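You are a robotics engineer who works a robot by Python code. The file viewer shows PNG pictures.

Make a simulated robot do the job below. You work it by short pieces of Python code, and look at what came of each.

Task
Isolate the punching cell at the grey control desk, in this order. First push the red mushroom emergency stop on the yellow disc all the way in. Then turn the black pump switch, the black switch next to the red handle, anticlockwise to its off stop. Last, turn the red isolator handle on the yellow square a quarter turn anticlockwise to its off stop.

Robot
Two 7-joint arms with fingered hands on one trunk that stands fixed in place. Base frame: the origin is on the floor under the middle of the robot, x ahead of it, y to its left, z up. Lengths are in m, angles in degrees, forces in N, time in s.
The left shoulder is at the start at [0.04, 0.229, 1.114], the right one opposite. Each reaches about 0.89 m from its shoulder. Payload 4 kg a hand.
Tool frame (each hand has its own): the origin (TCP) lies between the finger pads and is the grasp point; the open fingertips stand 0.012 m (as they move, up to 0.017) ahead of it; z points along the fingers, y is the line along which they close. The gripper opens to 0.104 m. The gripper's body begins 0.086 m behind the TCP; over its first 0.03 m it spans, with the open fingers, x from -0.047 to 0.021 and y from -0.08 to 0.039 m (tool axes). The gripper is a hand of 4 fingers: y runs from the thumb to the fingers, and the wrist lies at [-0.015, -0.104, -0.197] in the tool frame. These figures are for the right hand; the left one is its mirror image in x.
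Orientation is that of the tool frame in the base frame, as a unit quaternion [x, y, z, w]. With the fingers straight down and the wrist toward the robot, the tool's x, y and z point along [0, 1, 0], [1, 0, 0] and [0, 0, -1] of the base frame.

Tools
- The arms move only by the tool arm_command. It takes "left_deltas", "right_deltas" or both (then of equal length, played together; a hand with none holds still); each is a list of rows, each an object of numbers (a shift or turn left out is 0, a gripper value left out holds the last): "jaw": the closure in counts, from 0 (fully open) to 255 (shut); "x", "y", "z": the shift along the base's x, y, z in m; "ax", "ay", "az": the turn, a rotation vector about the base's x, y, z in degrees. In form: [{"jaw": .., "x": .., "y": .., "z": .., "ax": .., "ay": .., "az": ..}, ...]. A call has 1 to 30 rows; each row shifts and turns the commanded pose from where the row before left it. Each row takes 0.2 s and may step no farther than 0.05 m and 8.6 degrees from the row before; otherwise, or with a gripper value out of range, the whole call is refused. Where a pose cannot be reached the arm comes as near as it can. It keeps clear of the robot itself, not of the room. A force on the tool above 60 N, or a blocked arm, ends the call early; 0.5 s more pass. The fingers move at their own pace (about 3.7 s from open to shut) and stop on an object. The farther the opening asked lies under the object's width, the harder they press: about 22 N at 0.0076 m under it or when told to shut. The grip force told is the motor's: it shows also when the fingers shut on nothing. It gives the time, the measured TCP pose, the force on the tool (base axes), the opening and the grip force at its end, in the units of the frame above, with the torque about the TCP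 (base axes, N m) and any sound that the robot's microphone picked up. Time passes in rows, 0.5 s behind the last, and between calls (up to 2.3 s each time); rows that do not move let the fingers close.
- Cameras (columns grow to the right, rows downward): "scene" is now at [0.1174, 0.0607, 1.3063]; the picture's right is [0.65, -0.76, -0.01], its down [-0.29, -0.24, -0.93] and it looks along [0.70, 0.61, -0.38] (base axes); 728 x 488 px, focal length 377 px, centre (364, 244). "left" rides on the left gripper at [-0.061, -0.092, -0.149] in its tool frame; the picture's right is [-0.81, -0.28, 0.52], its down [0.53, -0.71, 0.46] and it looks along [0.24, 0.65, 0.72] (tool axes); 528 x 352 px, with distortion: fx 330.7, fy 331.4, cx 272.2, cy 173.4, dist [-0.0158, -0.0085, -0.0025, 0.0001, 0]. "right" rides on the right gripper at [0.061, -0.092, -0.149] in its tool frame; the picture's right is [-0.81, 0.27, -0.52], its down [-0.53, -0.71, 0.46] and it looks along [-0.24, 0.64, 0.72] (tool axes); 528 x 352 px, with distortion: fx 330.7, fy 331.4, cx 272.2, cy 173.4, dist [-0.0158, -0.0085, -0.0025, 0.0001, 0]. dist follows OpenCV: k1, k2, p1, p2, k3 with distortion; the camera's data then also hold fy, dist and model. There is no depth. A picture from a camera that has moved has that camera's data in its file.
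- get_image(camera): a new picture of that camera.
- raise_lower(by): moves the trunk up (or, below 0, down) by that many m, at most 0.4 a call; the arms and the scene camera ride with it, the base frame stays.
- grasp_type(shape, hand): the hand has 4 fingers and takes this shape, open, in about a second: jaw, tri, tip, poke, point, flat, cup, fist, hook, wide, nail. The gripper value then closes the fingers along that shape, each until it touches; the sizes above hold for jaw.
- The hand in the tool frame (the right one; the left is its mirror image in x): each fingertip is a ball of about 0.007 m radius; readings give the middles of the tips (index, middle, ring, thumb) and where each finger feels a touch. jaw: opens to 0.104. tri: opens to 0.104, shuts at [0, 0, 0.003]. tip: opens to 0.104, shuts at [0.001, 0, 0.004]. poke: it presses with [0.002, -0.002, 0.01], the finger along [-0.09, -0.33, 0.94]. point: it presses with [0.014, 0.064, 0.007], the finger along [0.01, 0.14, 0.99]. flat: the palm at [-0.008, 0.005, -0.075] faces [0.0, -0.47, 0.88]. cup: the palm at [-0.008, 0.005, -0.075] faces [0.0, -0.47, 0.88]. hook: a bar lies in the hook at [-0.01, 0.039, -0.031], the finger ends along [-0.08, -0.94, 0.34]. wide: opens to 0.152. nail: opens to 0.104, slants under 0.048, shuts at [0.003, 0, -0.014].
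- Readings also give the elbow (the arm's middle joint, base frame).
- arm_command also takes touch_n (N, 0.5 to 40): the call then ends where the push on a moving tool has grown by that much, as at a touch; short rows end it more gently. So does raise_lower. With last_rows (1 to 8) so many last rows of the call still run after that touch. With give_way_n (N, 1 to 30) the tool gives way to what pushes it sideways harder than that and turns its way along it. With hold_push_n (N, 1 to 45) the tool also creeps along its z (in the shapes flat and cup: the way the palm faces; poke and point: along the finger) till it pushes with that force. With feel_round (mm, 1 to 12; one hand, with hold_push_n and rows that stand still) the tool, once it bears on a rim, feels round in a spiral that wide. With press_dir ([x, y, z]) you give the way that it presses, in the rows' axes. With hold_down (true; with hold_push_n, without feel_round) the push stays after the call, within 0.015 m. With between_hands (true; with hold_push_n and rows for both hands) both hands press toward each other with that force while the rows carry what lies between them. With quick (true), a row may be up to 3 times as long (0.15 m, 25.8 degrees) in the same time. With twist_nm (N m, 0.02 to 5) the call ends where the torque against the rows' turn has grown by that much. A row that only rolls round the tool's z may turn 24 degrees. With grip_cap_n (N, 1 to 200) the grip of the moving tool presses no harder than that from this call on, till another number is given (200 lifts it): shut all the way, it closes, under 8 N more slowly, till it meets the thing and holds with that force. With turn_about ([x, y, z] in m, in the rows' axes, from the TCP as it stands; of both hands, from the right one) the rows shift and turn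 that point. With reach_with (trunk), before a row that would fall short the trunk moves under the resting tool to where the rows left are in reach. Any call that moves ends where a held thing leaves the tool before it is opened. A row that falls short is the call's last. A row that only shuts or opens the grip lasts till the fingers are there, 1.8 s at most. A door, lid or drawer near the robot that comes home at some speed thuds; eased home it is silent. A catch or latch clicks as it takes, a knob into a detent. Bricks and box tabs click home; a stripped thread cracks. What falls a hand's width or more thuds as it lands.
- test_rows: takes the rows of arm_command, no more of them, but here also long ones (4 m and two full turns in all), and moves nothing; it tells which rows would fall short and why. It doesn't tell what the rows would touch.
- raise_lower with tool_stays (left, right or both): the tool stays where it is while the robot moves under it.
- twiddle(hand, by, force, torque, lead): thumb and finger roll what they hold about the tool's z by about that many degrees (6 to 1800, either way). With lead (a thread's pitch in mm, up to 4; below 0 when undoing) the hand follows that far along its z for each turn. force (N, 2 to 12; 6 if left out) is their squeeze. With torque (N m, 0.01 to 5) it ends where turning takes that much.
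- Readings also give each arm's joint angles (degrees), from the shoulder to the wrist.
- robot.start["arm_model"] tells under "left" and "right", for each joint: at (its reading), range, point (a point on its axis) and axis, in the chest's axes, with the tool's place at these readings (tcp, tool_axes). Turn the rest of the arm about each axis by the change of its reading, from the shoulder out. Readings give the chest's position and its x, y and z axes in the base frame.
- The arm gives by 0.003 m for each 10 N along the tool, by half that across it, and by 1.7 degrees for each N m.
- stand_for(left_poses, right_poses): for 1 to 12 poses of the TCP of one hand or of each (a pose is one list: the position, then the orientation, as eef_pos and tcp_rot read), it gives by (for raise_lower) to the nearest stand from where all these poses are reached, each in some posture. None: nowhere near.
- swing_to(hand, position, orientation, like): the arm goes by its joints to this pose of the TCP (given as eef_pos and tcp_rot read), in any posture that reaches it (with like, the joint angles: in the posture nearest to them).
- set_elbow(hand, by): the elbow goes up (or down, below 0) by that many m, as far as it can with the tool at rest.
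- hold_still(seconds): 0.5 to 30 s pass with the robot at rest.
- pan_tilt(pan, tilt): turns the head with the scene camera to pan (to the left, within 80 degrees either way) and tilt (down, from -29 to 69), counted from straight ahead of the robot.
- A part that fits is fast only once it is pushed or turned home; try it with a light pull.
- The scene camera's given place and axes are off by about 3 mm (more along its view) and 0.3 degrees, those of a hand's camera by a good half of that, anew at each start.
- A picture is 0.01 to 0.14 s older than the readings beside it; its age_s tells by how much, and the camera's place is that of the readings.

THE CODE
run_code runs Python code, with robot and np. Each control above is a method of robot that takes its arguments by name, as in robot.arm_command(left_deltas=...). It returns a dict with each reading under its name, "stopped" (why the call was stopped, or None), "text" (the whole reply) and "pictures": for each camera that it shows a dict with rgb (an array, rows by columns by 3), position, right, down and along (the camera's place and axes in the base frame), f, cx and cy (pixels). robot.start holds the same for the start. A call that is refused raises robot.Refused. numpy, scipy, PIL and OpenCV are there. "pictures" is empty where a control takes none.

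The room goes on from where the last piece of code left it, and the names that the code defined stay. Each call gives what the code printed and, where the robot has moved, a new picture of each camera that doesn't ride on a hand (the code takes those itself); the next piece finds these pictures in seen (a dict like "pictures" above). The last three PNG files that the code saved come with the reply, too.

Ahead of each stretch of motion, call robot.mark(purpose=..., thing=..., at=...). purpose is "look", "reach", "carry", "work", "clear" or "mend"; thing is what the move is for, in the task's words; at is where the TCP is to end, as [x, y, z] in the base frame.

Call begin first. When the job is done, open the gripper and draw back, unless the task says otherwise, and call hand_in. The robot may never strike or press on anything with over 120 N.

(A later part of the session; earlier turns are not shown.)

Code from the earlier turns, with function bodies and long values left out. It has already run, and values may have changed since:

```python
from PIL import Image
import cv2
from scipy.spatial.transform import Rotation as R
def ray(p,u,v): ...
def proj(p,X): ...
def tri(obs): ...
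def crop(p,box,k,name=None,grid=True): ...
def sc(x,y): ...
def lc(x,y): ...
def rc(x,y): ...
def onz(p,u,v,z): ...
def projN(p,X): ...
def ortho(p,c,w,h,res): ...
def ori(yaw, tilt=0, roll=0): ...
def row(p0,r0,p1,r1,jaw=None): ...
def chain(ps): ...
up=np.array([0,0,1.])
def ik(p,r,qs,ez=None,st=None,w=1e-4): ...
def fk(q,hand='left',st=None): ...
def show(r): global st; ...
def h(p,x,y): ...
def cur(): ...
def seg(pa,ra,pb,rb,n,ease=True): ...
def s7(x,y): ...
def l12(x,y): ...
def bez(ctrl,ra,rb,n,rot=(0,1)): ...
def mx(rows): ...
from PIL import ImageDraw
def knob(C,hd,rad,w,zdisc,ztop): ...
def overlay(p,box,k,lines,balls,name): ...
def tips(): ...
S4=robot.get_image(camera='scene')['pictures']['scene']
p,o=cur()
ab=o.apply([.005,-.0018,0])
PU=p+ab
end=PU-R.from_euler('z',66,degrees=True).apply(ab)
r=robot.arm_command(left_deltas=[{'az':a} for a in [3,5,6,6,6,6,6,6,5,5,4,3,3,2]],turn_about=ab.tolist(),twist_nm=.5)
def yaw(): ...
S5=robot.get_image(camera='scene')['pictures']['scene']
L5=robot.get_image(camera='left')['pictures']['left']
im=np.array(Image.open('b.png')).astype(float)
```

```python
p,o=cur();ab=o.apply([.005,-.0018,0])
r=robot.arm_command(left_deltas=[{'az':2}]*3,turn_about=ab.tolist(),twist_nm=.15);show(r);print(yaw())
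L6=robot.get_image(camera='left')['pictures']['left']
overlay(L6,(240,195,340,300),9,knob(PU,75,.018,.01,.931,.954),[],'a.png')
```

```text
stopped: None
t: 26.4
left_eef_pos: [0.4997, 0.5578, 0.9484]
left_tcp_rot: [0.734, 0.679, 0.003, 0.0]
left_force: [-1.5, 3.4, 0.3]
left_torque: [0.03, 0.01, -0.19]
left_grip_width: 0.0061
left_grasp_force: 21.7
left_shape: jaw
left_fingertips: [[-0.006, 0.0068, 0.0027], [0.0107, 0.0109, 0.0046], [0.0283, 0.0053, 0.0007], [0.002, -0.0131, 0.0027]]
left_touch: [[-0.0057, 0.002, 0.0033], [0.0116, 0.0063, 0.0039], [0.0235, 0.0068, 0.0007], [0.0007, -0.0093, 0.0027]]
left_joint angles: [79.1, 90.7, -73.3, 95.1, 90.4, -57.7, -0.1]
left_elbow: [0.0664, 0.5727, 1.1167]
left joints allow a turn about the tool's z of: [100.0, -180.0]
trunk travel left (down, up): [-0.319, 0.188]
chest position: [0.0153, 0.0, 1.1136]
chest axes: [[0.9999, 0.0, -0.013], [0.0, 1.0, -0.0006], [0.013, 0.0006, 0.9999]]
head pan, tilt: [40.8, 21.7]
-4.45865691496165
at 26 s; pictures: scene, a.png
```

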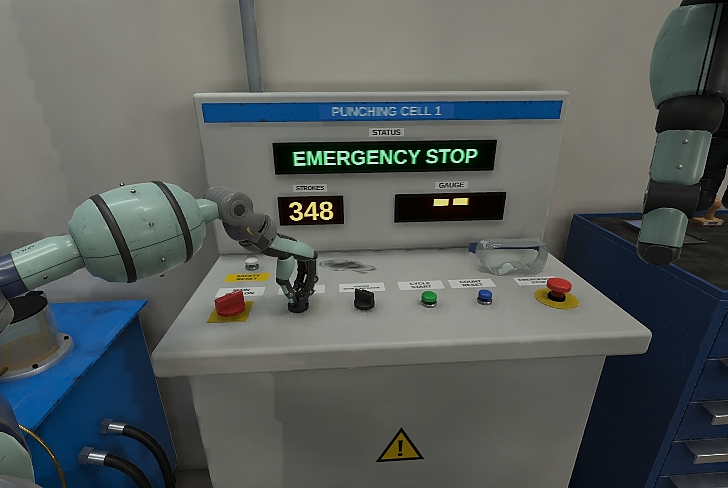

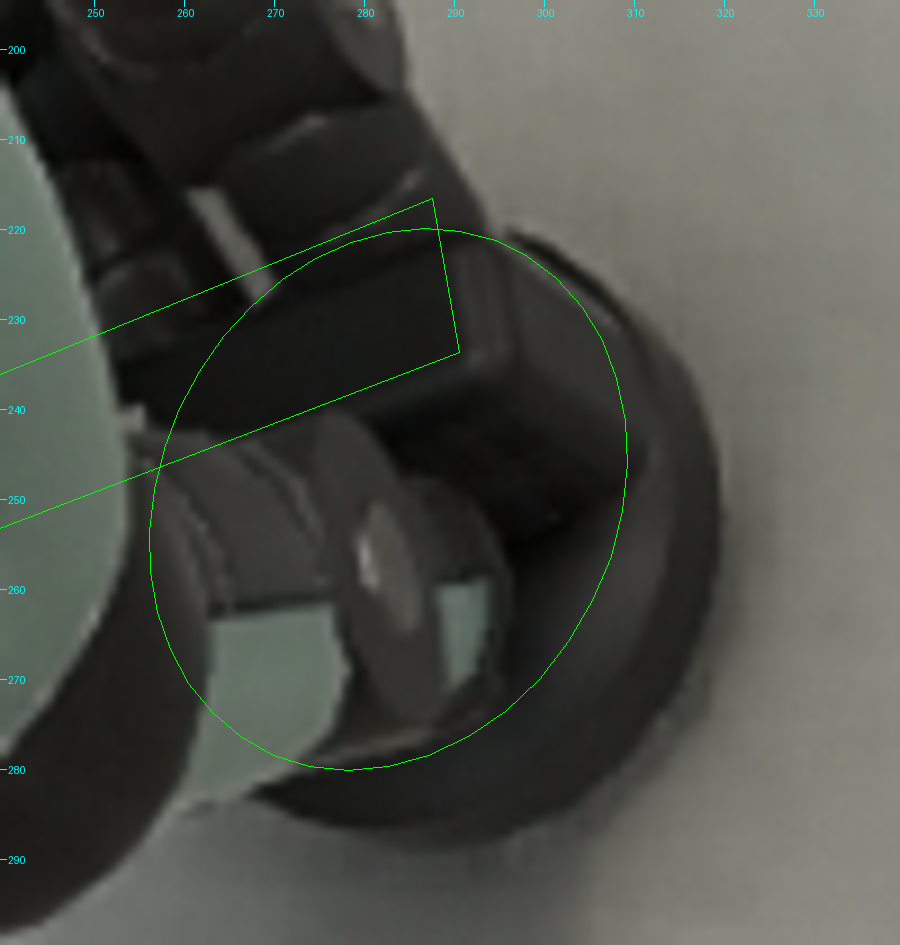

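```python
MA=np.array([.412,.652,.948]);oM=ori(-85)
gM=MA-oM.apply([.012,-.001,0]);hov=gM+.035*up
p,o=cur();p1=p+.03*up
ps=[(p,o),(p+.012*up,o)]+bez([p1,p1+.035*up,hov+.03*up,hov],o,oM,13)
rows=chain(ps);print(mx(rows))
t=robot.test_rows(left_deltas=rows+chain([(hov,oM),(gM,oM),(MA-ori(20).apply([.012,0,0]),ori(20))]));print(t['text'])
if 'every row' in t['text']:
    robot.mark(purpose='clear',thing='black pump switch',at=p.tolist())
    r=robot.arm_command(left_deltas=[{'jaw':165}]);print(r['left_grip_width'],r['stopped'])
    robot.mark(purpose='reach',thing='red isolator handle',at=gM.tolist())
    r=robot.arm_command(left_deltas=rows);show(r);print(hov,yaw())
    S6=robot.get_image(camera='scene')['pictures']['scene']
    overlay(S6,(190,250,330,330),9,knob(PU,75,.018,.01,.931,.954)+knob(MA,0,.025,.013,.933,.956),tips(),'a.png')
```

```text
(np.float64(0.018000000000000016), np.float64(7.7353028417431755))
every row is in reach
left fingertips at the last pose, as now bent (base frame): [[0.426, 0.637, 0.944], [0.423, 0.654, 0.943], [0.413, 0.668, 0.946], [0.404, 0.637, 0.944]]
0.0354 None
stopped: None
t: 31.5
left_eef_pos: [0.4004, 0.6479, 0.981]
left_tcp_rot: [0.999, 0.042, -0.001, 0.0]
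left_force: [-0.6, -0.3, 0.3]
left_torque: [-0.04, 0.0, -0.01]
left_grip_width: 0.0356
left_grasp_force: 0.1
left_shape: jaw
left_fingertips: [[-0.0062, 0.0247, 0.0037], [0.0114, 0.0244, 0.0046], [0.0279, 0.026, -0.0001], [0.0003, -0.0268, 0.003]]
left_joint angles: [96.4, 76.4, -82.2, 43.5, 116.9, -115.1, -107.6]
left_elbow: [0.1485, 0.5578, 1.1298]
left joints allow a turn about the tool's z of: [0.0, -190.0]
trunk travel left (down, up): [-0.319, 0.188]
chest position: [0.0155, 0.0004, 1.114]
chest axes: [[0.9999, 0.0, -0.0131], [0.0, 1.0, 0.0], [0.0131, 0.0, 0.9999]]
head pan, tilt: [40.8, 21.7]
[0.4001 0.65   0.983 ] -85.18517712160818
at 31 s; pictures: scene, a.png
```

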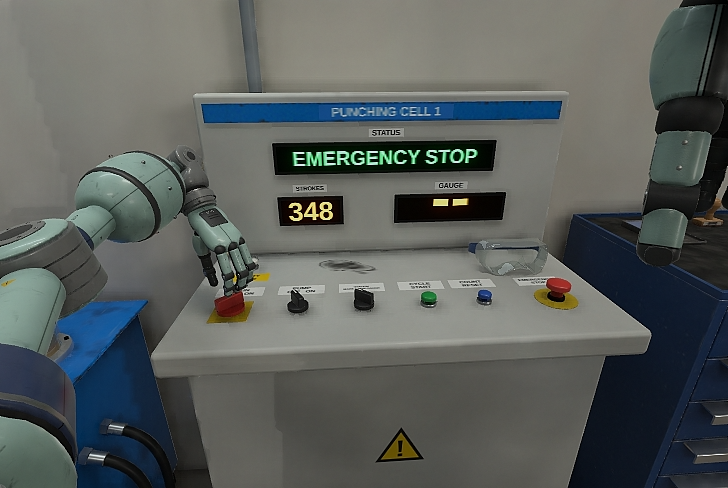

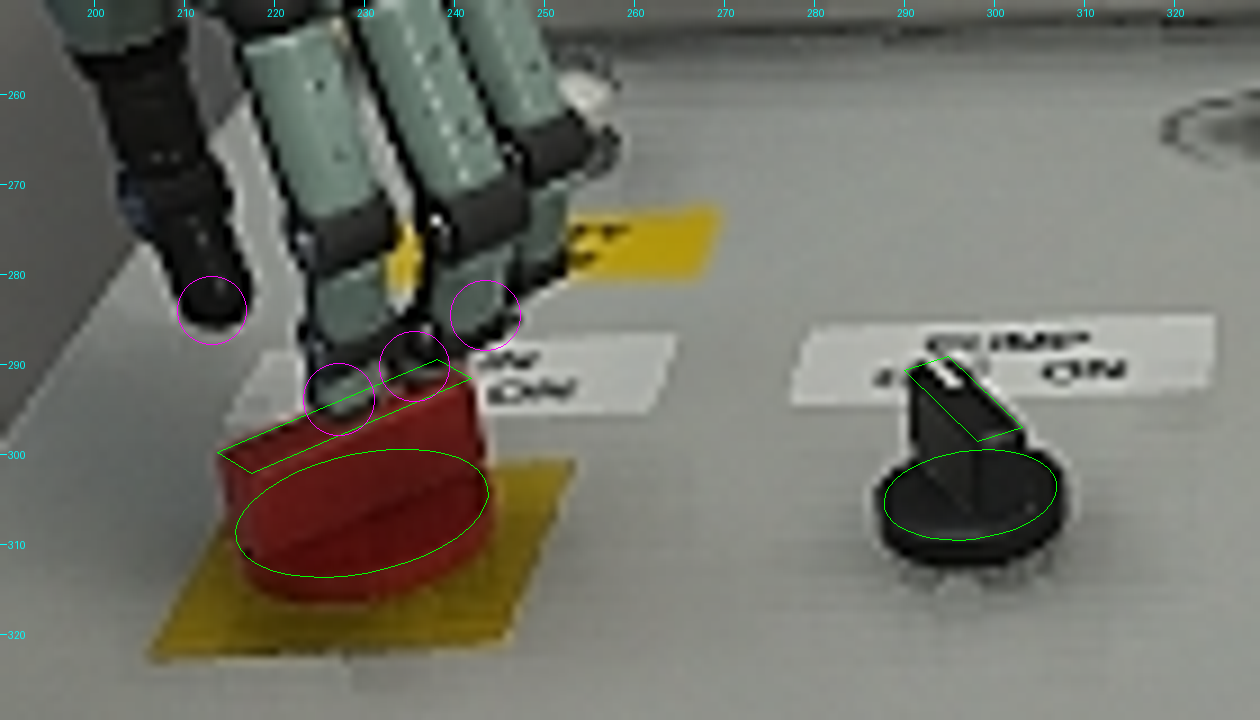

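```python
p,o=cur()
r=robot.arm_command(left_deltas=chain(seg(p,o,gM,oM,5)),touch_n=6);show(r)
if not r['stopped']:
    r=robot.arm_command(left_deltas=[{'jaw':255}]);show(r)
S7=robot.get_image(camera='scene')['pictures']['scene']
overlay(S7,(190,260,280,330),11,knob(MA,0,.025,.013,.933,.956),tips(),'a.png');print(tips())
```

```text
stopped: None
t: 33.3
left_eef_pos: [0.4006, 0.6509, 0.9503]
left_tcp_rot: [0.999, 0.042, -0.001, 0.0]
left_force: [-0.2, -0.2, 0.7]
left_torque: [-0.01, 0.0, 0.0]
left_grip_width: 0.0356
left_grasp_force: 0.1
left_shape: jaw
left_fingertips: [[-0.0062, 0.0247, 0.0037], [0.0114, 0.0244, 0.0046], [0.0279, 0.026, -0.0001], [0.0003, -0.0268, 0.003]]
left_joint angles: [91.2, 76.9, -82.2, 43.5, 118.6, -111.7, -110.3]
left_elbow: [0.1469, 0.5605, 1.1216]
left joints allow a turn about the tool's z of: [10.0, -200.0]
trunk travel left (down, up): [-0.319, 0.188]
chest position: [0.016, 0.0004, 1.114]
chest axes: [[0.9999, 0.0, -0.0135], [0.0, 1.0, 0.0], [0.0135, 0.0, 0.9999]]
head pan, tilt: [40.8, 21.7]
stopped: None
t: 35.2
left_eef_pos: [0.4003, 0.6502, 0.9496]
left_tcp_rot: [0.999, 0.041, -0.001, 0.001]
left_force: [0.5, -2.4, 0.3]
left_mean force: [0.15, -1.91, 0.16]
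left_torque: [-0.05, 0.0, -0.11]
left_grip_width: 0.0105
left_grasp_force: 22.0
left_shape: jaw
left_fingertips: [[-0.007, 0.0116, 0.0043], [0.0126, 0.0124, 0.0044], [0.027, 0.0151, -0.0006], [-0.0001, -0.0119, 0.0019]]
left_touch: [[-0.0067, 0.0077, 0.004], [0.0114, 0.0091, 0.0043], [0.0267, 0.0103, 0.0001], [0.0001, -0.0067, 0.0013]]
left_joint angles: [91.1, 76.9, -82.2, 43.7, 118.7, -111.8, -110.3]
left_elbow: [0.1469, 0.5605, 1.1216]
left joints allow a turn about the tool's z of: [10.0, -200.0]
trunk travel left (down, up): [-0.319, 0.188]
chest position: [0.0159, 0.0001, 1.114]
chest axes: [[0.9999, 0.0, -0.0135], [0.0, 1.0, 0.0002], [0.0135, -0.0002, 0.9999]]
head pan, tilt: [40.8, 21.7]
[[0.3943 0.6381 0.9453]
 [0.4139 0.6389 0.9452]
 [0.4284 0.6374 0.9502]
 [0.3992 0.662  0.9477]]
at 35 s; pictures: scene, a.png
```

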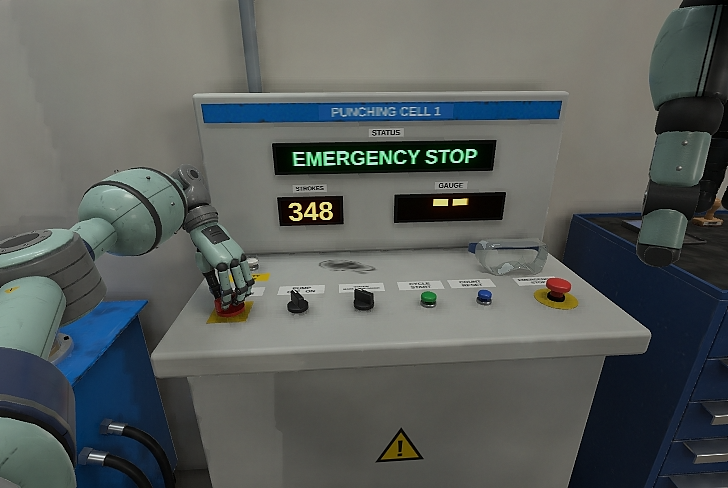

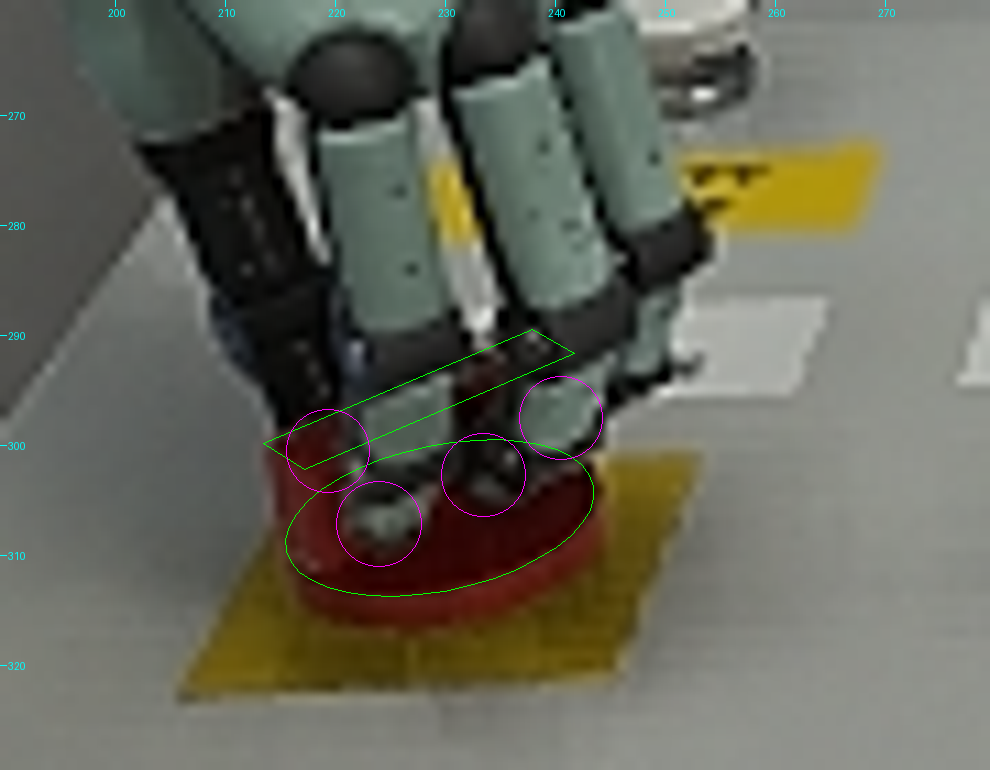

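```python
p,o=cur();MA=np.array([.412,.6498,p[2]]);ab=MA-p
an=[3,5,6,6,6,6,6,6,6,6,6,6,6,6,5,4,3,3,2];print(sum(an))
end=MA-R.from_euler('z',sum(an),degrees=True).apply(ab)
rows=[{'az':a} for a in an]
for w in rows[:5]:w['z']=-.0003;w['y']=-.0002
robot.mark(purpose='work',thing='red isolator handle',at=end.tolist())
r=robot.arm_command(left_deltas=rows,turn_about=ab.tolist(),twist_nm=.8);show(r);print(yaw())
S8=robot.get_image(camera='scene')['pictures']['scene']
L8=robot.get_image(camera='left')['pictures']['left']
overlay(S8,(190,260,280,330),11,knob(MA,90,.025,.013,.933,.956),[],'a.png')
overlay(L8,(200,150,400,340),5,knob(MA,90,.025,.013,.933,.956),[],'l.png')
```

```text
97
stopped: None
t: 39.4
left_eef_pos: [0.412, 0.6385, 0.9493]
left_tcp_rot: [0.63, 0.777, 0.003, -0.003]
left_force: [-2.7, 2.6, 2.3]
left_torque: [0.07, 0.03, -0.19]
left_grip_width: 0.0094
left_grasp_force: 22.1
left_shape: jaw
left_fingertips: [[-0.005, 0.0093, 0.0024], [0.0126, 0.0124, 0.0044], [0.0287, 0.0158, 0.0], [0.0043, -0.014, 0.0016]]
left_touch: [[-0.0043, 0.0046, 0.003], [0.0134, 0.0077, 0.0046], [0.0281, 0.0112, -0.0001], [0.0029, -0.0097, 0.0018]]
left_joint angles: [81.7, 104.7, -77.3, 98.9, 87.6, -56.9, 7.8]
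left_elbow: [-0.0196, 0.5703, 1.1252]
left joints allow a turn about the tool's z of: [110.0, -100.0]
trunk travel left (down, up): [-0.319, 0.188]
chest position: [0.0153, -0.001, 1.1105]
chest axes: [[0.9999, 0.0, -0.0127], [0.0, 1.0, 0.0], [0.0127, 0.0, 0.9999]]
head pan, tilt: [40.8, 21.7]
heard: click
11.928761166625808
at 39 s; pictures: scene, a.png, l.png
```

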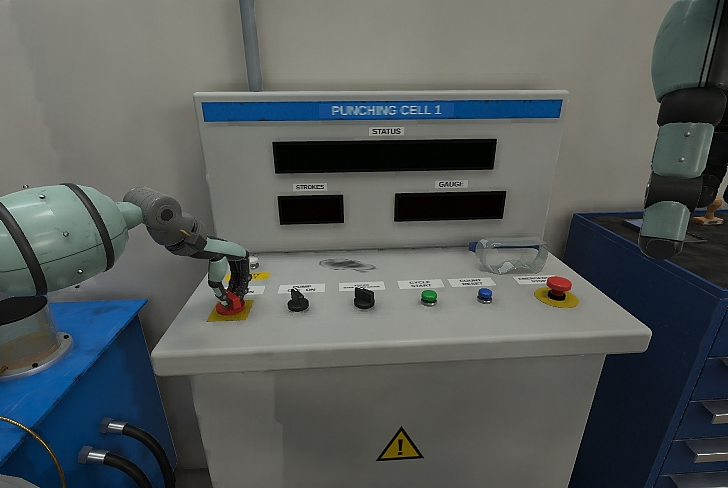

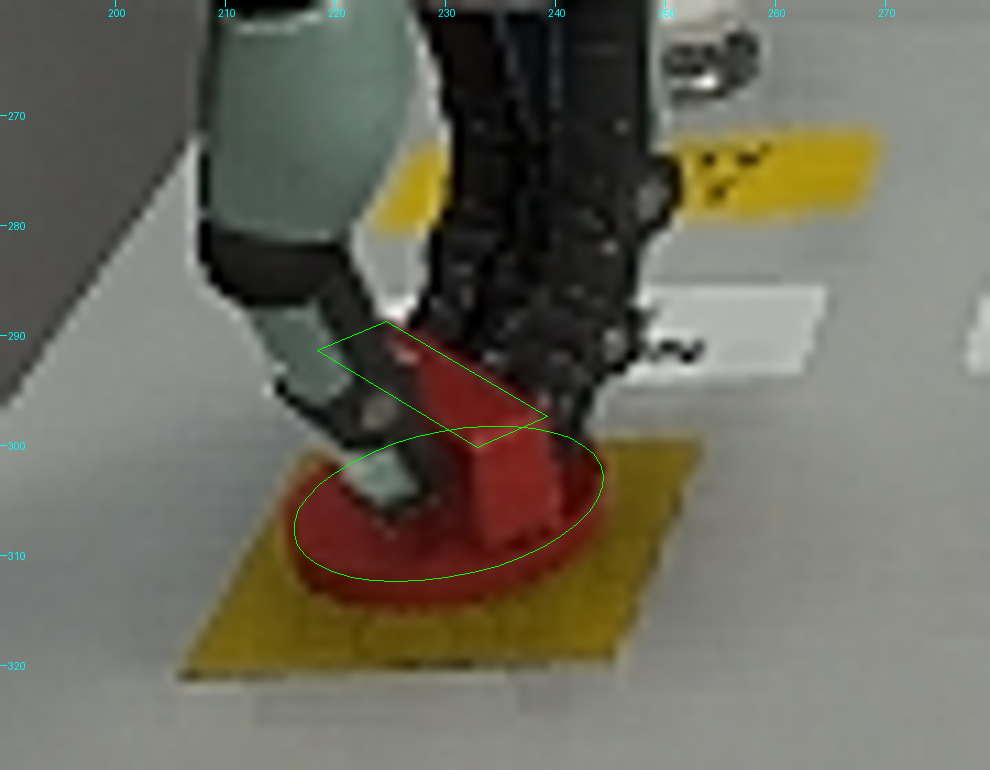

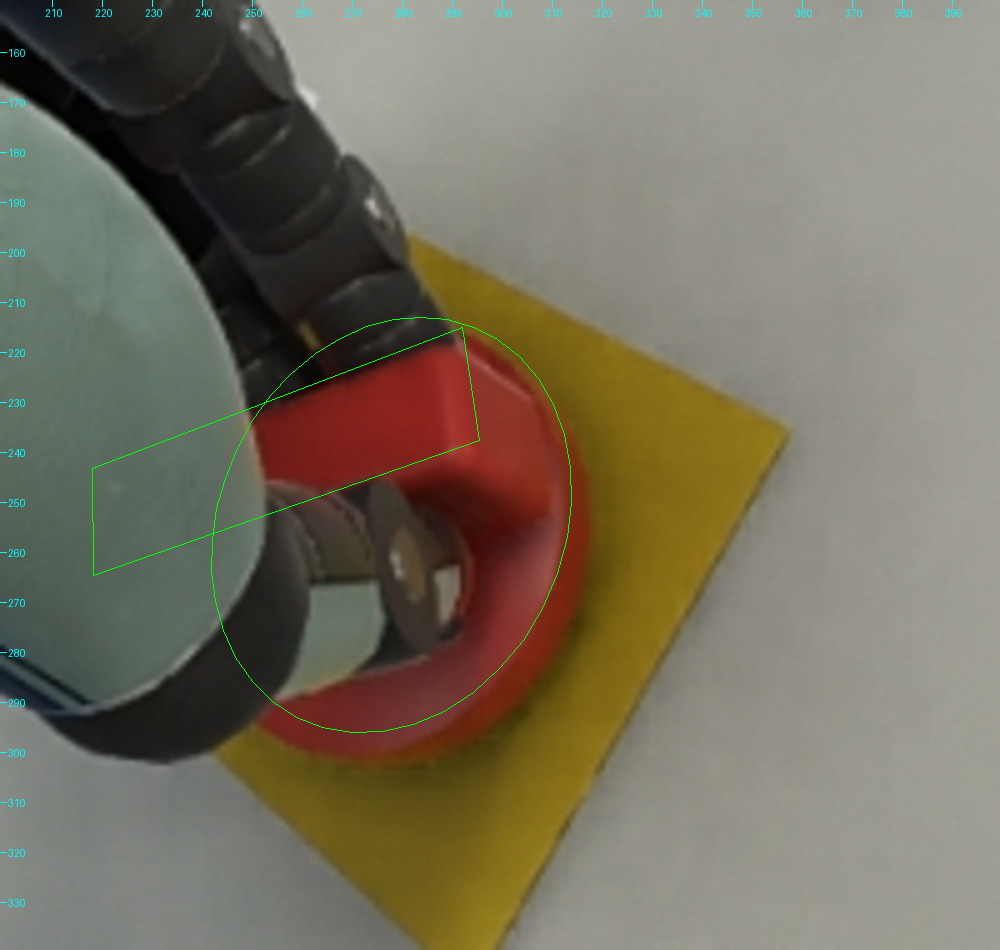

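```python
def orthoxy(p,c,w,res):
    a=np.arange(-w/2,w/2,res)
    X=np.array(c)+a[None,:,None]*np.array([1,0,0])-a[:,None,None]*np.array([0,1,0])
    uv=projN(p,X).astype(np.float32)
    return cv2.remap(p['rgb'],uv[...,0],uv[...,1],cv2.INTER_CUBIC)
im=Image.fromarray(np.hstack([orthoxy(k,[MA[0],MA[1],.955],.07,.0001) for k in (L8,S8)]));d=ImageDraw.Draw(im)
for x in (270,430,970,1130):d.line([x,0,x,700],fill='lime')
im.save('a.png')
def edge(p,us,v0,v1):
    a=p['rgb'].astype(float);red=a[...,0]-a[...,1];out=[]
    for u in us:
        col=red[v0:v1,u];i=np.argmax(col>75);v=v0+i-1+(75-col[i-1])/(col[i]-col[i-1]);out.append(onz(p,u,v,.955))
    return np.array(out)
X=edge(L8,range(252,288,2),214,240);print(X[:,:2]);print(90-np.degrees(np.arctan(np.polyfit(X[:,1],X[:,0],1)[0])))
a,b,c2=[onz(L8,x/5+200-.5,y/5+150-.5,.921) for x,y in [(412,234),(791,430),(497,948)]]
print(np.degrees(np.arctan2(*(a-b)[1::-1])),np.degrees(np.arctan2(*(c2-b)[1::-1])))
```

```text
[[0.4165 0.6514]
 [0.4167 0.65  ]
 [0.4167 0.6487]
 [0.4168 0.6473]
 [0.417  0.6459]
 [0.4173 0.6446]
 [0.4175 0.6433]
 [0.4175 0.6419]
 [0.4174 0.6406]
 [0.4172 0.6394]
 [0.4173 0.6381]
 [0.4175 0.6367]
 [0.4176 0.6355]
 [0.4176 0.6342]
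 [0.4175 0.6329]
 [0.4175 0.6317]
 [0.4176 0.6304]
 [0.4177 0.6292]]
92.61616328920536
44.70467053024539 135.012097032637
at 39 s; pictures: a.png
```

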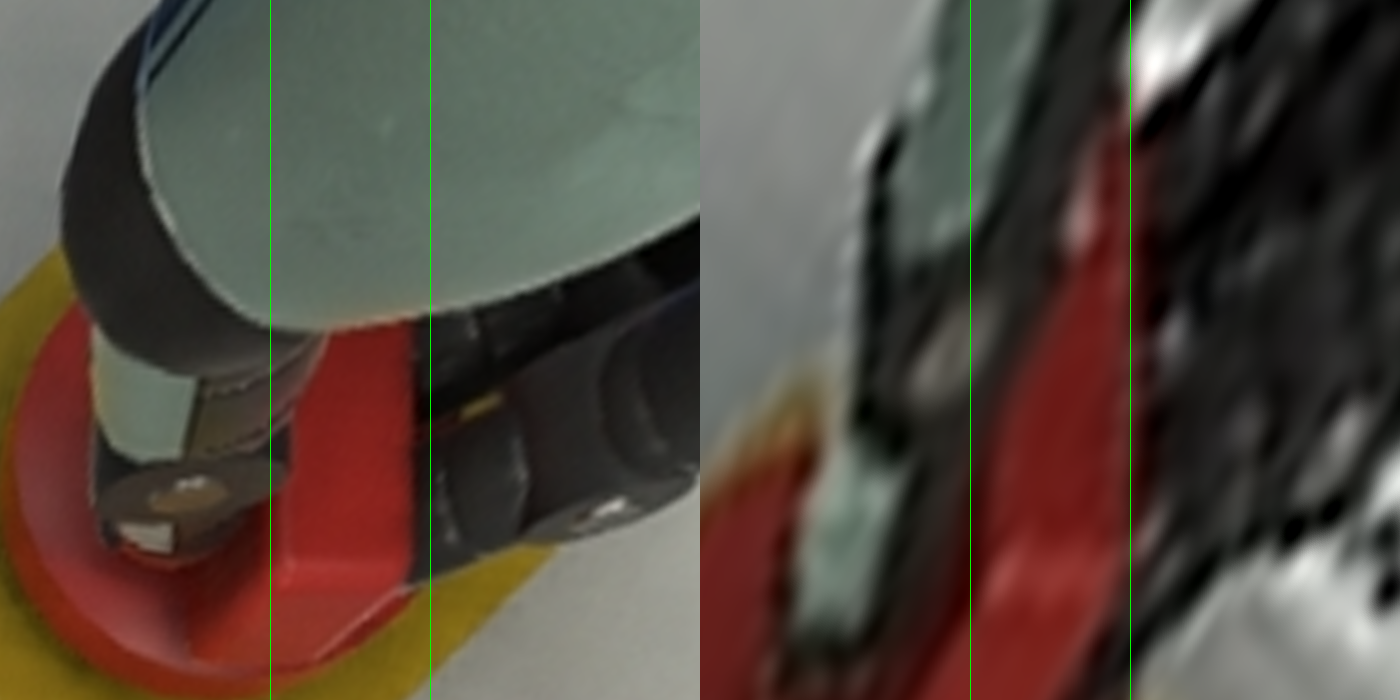

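```python
p,o=cur();p1=p+.03*up;end=np.array([.33,.53,1.10])
ps=[(p,o),(p+.012*up,o)]+bez([p1,p1+.07*up,end],o,ori(5),8)
rows=chain(ps)
for w in rows:w['jaw']=0
t=robot.test_rows(left_deltas=rows);print(t['text'],mx(rows))
if 'every row' in t['text']:
    robot.mark(purpose='clear',thing='red isolator handle',at=end.tolist())
    r=robot.arm_command(left_deltas=[{'jaw':170}]+rows);show(r)
    S9=robot.get_image(camera='scene')['pictures']['scene']
    L9=robot.get_image(camera='left')['pictures']['left']
    overlay(S9,(195,250,395,335),7,knob(PU,75,.018,.01,.931,.954)+knob(MA,90,.025,.013,.933,.956),[],'a.png')
    crop(S9,(500,255,600,325),10,'b.png');crop(L9,(0,0,528,352),2,'l.png',False)
```

```text
every row is in reach
left fingertips at the last pose, as now bent (base frame): [[0.341, 0.525, 1.095], [0.343, 0.543, 1.094], [0.345, 0.559, 1.098], [0.317, 0.532, 1.096]] (np.float64(0.02970290085604573), np.float64(1.0717426527761003))
stopped: None
t: 43.6
left_eef_pos: [0.3319, 0.5299, 1.0984]
left_tcp_rot: [0.675, 0.738, 0.0, -0.001]
left_force: [0.4, -0.3, 0.1]
left_torque: [0.01, 0.0, -0.04]
left_grip_width: 0.1036
left_grasp_force: 0.1
left_shape: jaw
left_fingertips: [[-0.0062, 0.0592, 0.0029], [0.011, 0.0585, 0.0036], [0.028, 0.0591, 0.0013], [-0.0002, -0.0589, 0.0015]]
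left_joint angles: [92.5, 109.8, -56.5, 117.1, 96.9, -85.6, 14.7]
left_elbow: [-0.0541, 0.5644, 1.1251]
left joints allow a turn about the tool's z of: [80.0, -60.0]
trunk travel left (down, up): [-0.316, 0.191]
chest position: [0.0145, 0.0005, 1.1113]
chest axes: [[0.9999, 0.0, -0.0131], [0.0, 1.0, -0.0001], [0.0131, 0.0001, 0.9999]]
head pan, tilt: [40.8, 21.7]
at 44 s; pictures: scene, a.png, b.png, l.png
```

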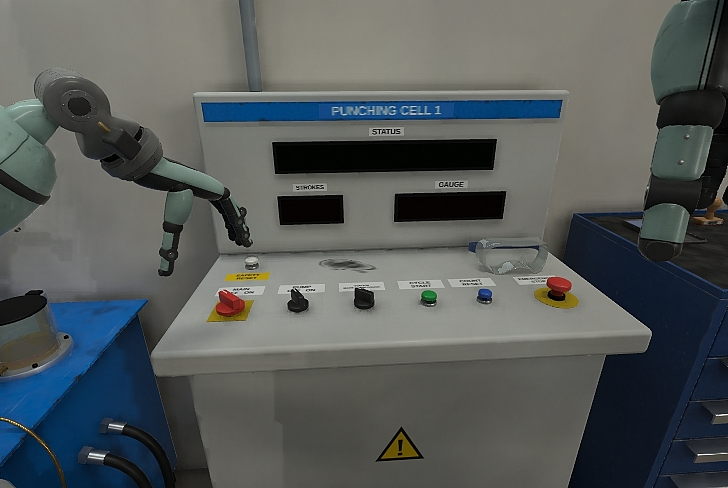

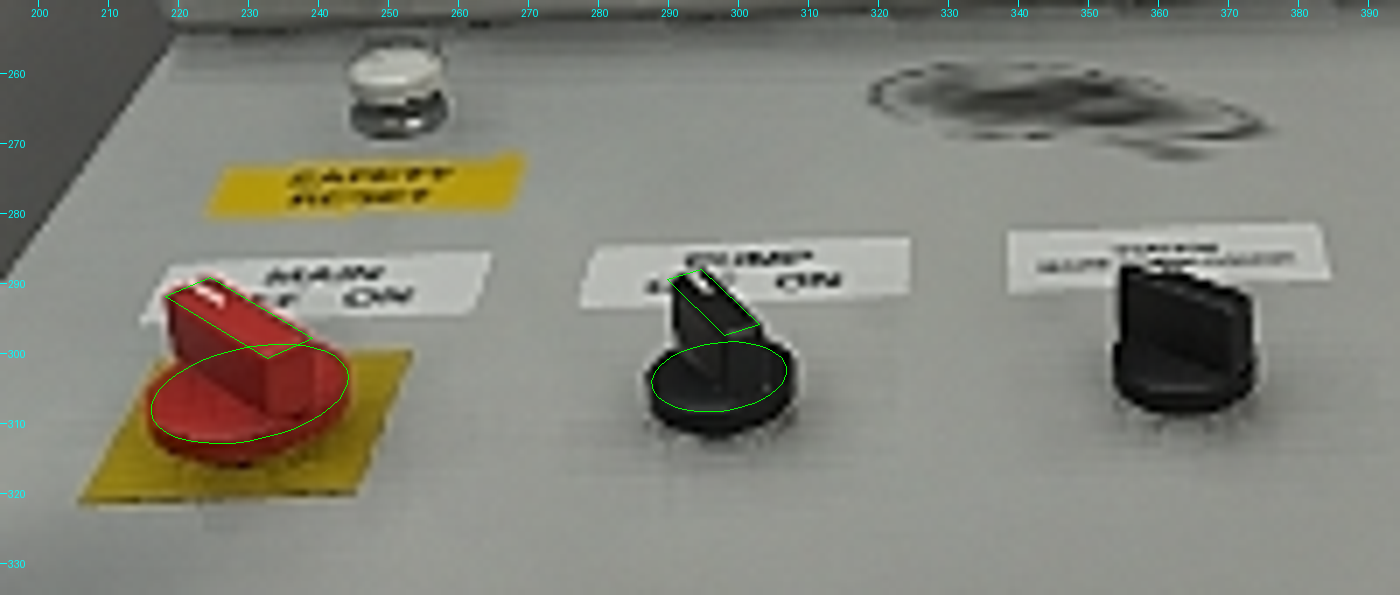

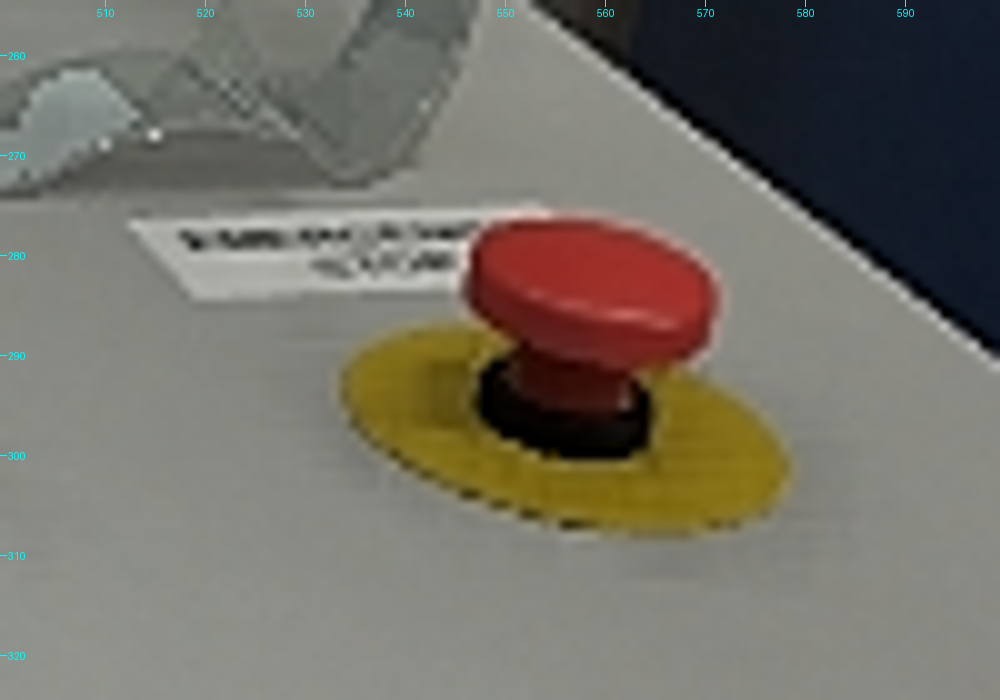

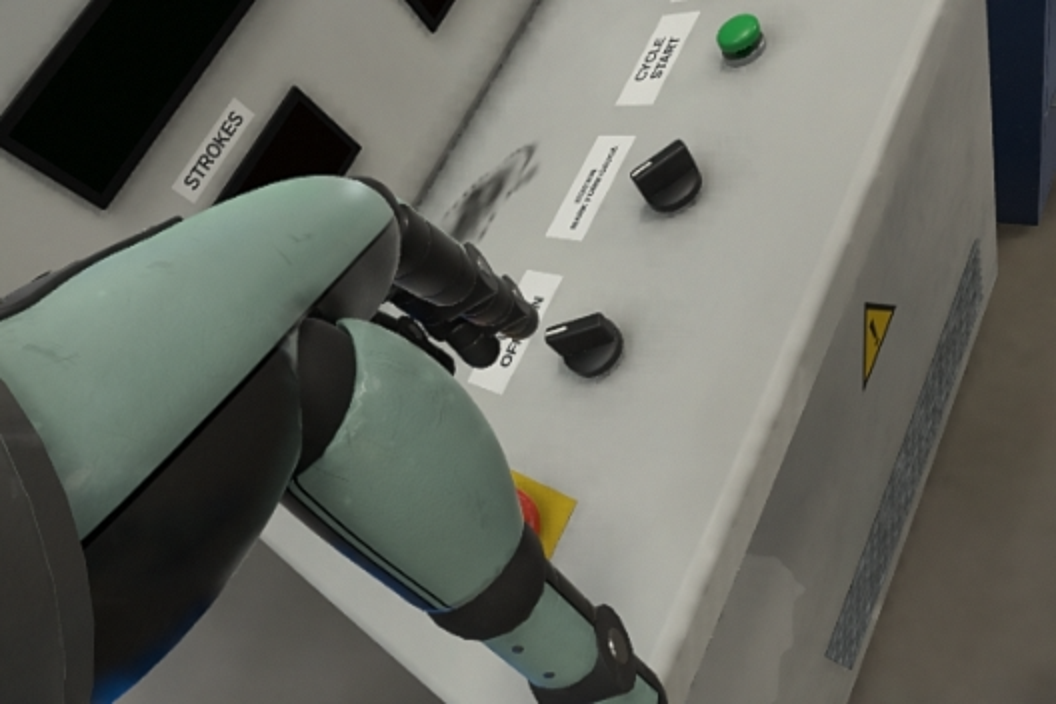

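Request:
hand_in()

```text
Handed in.
```

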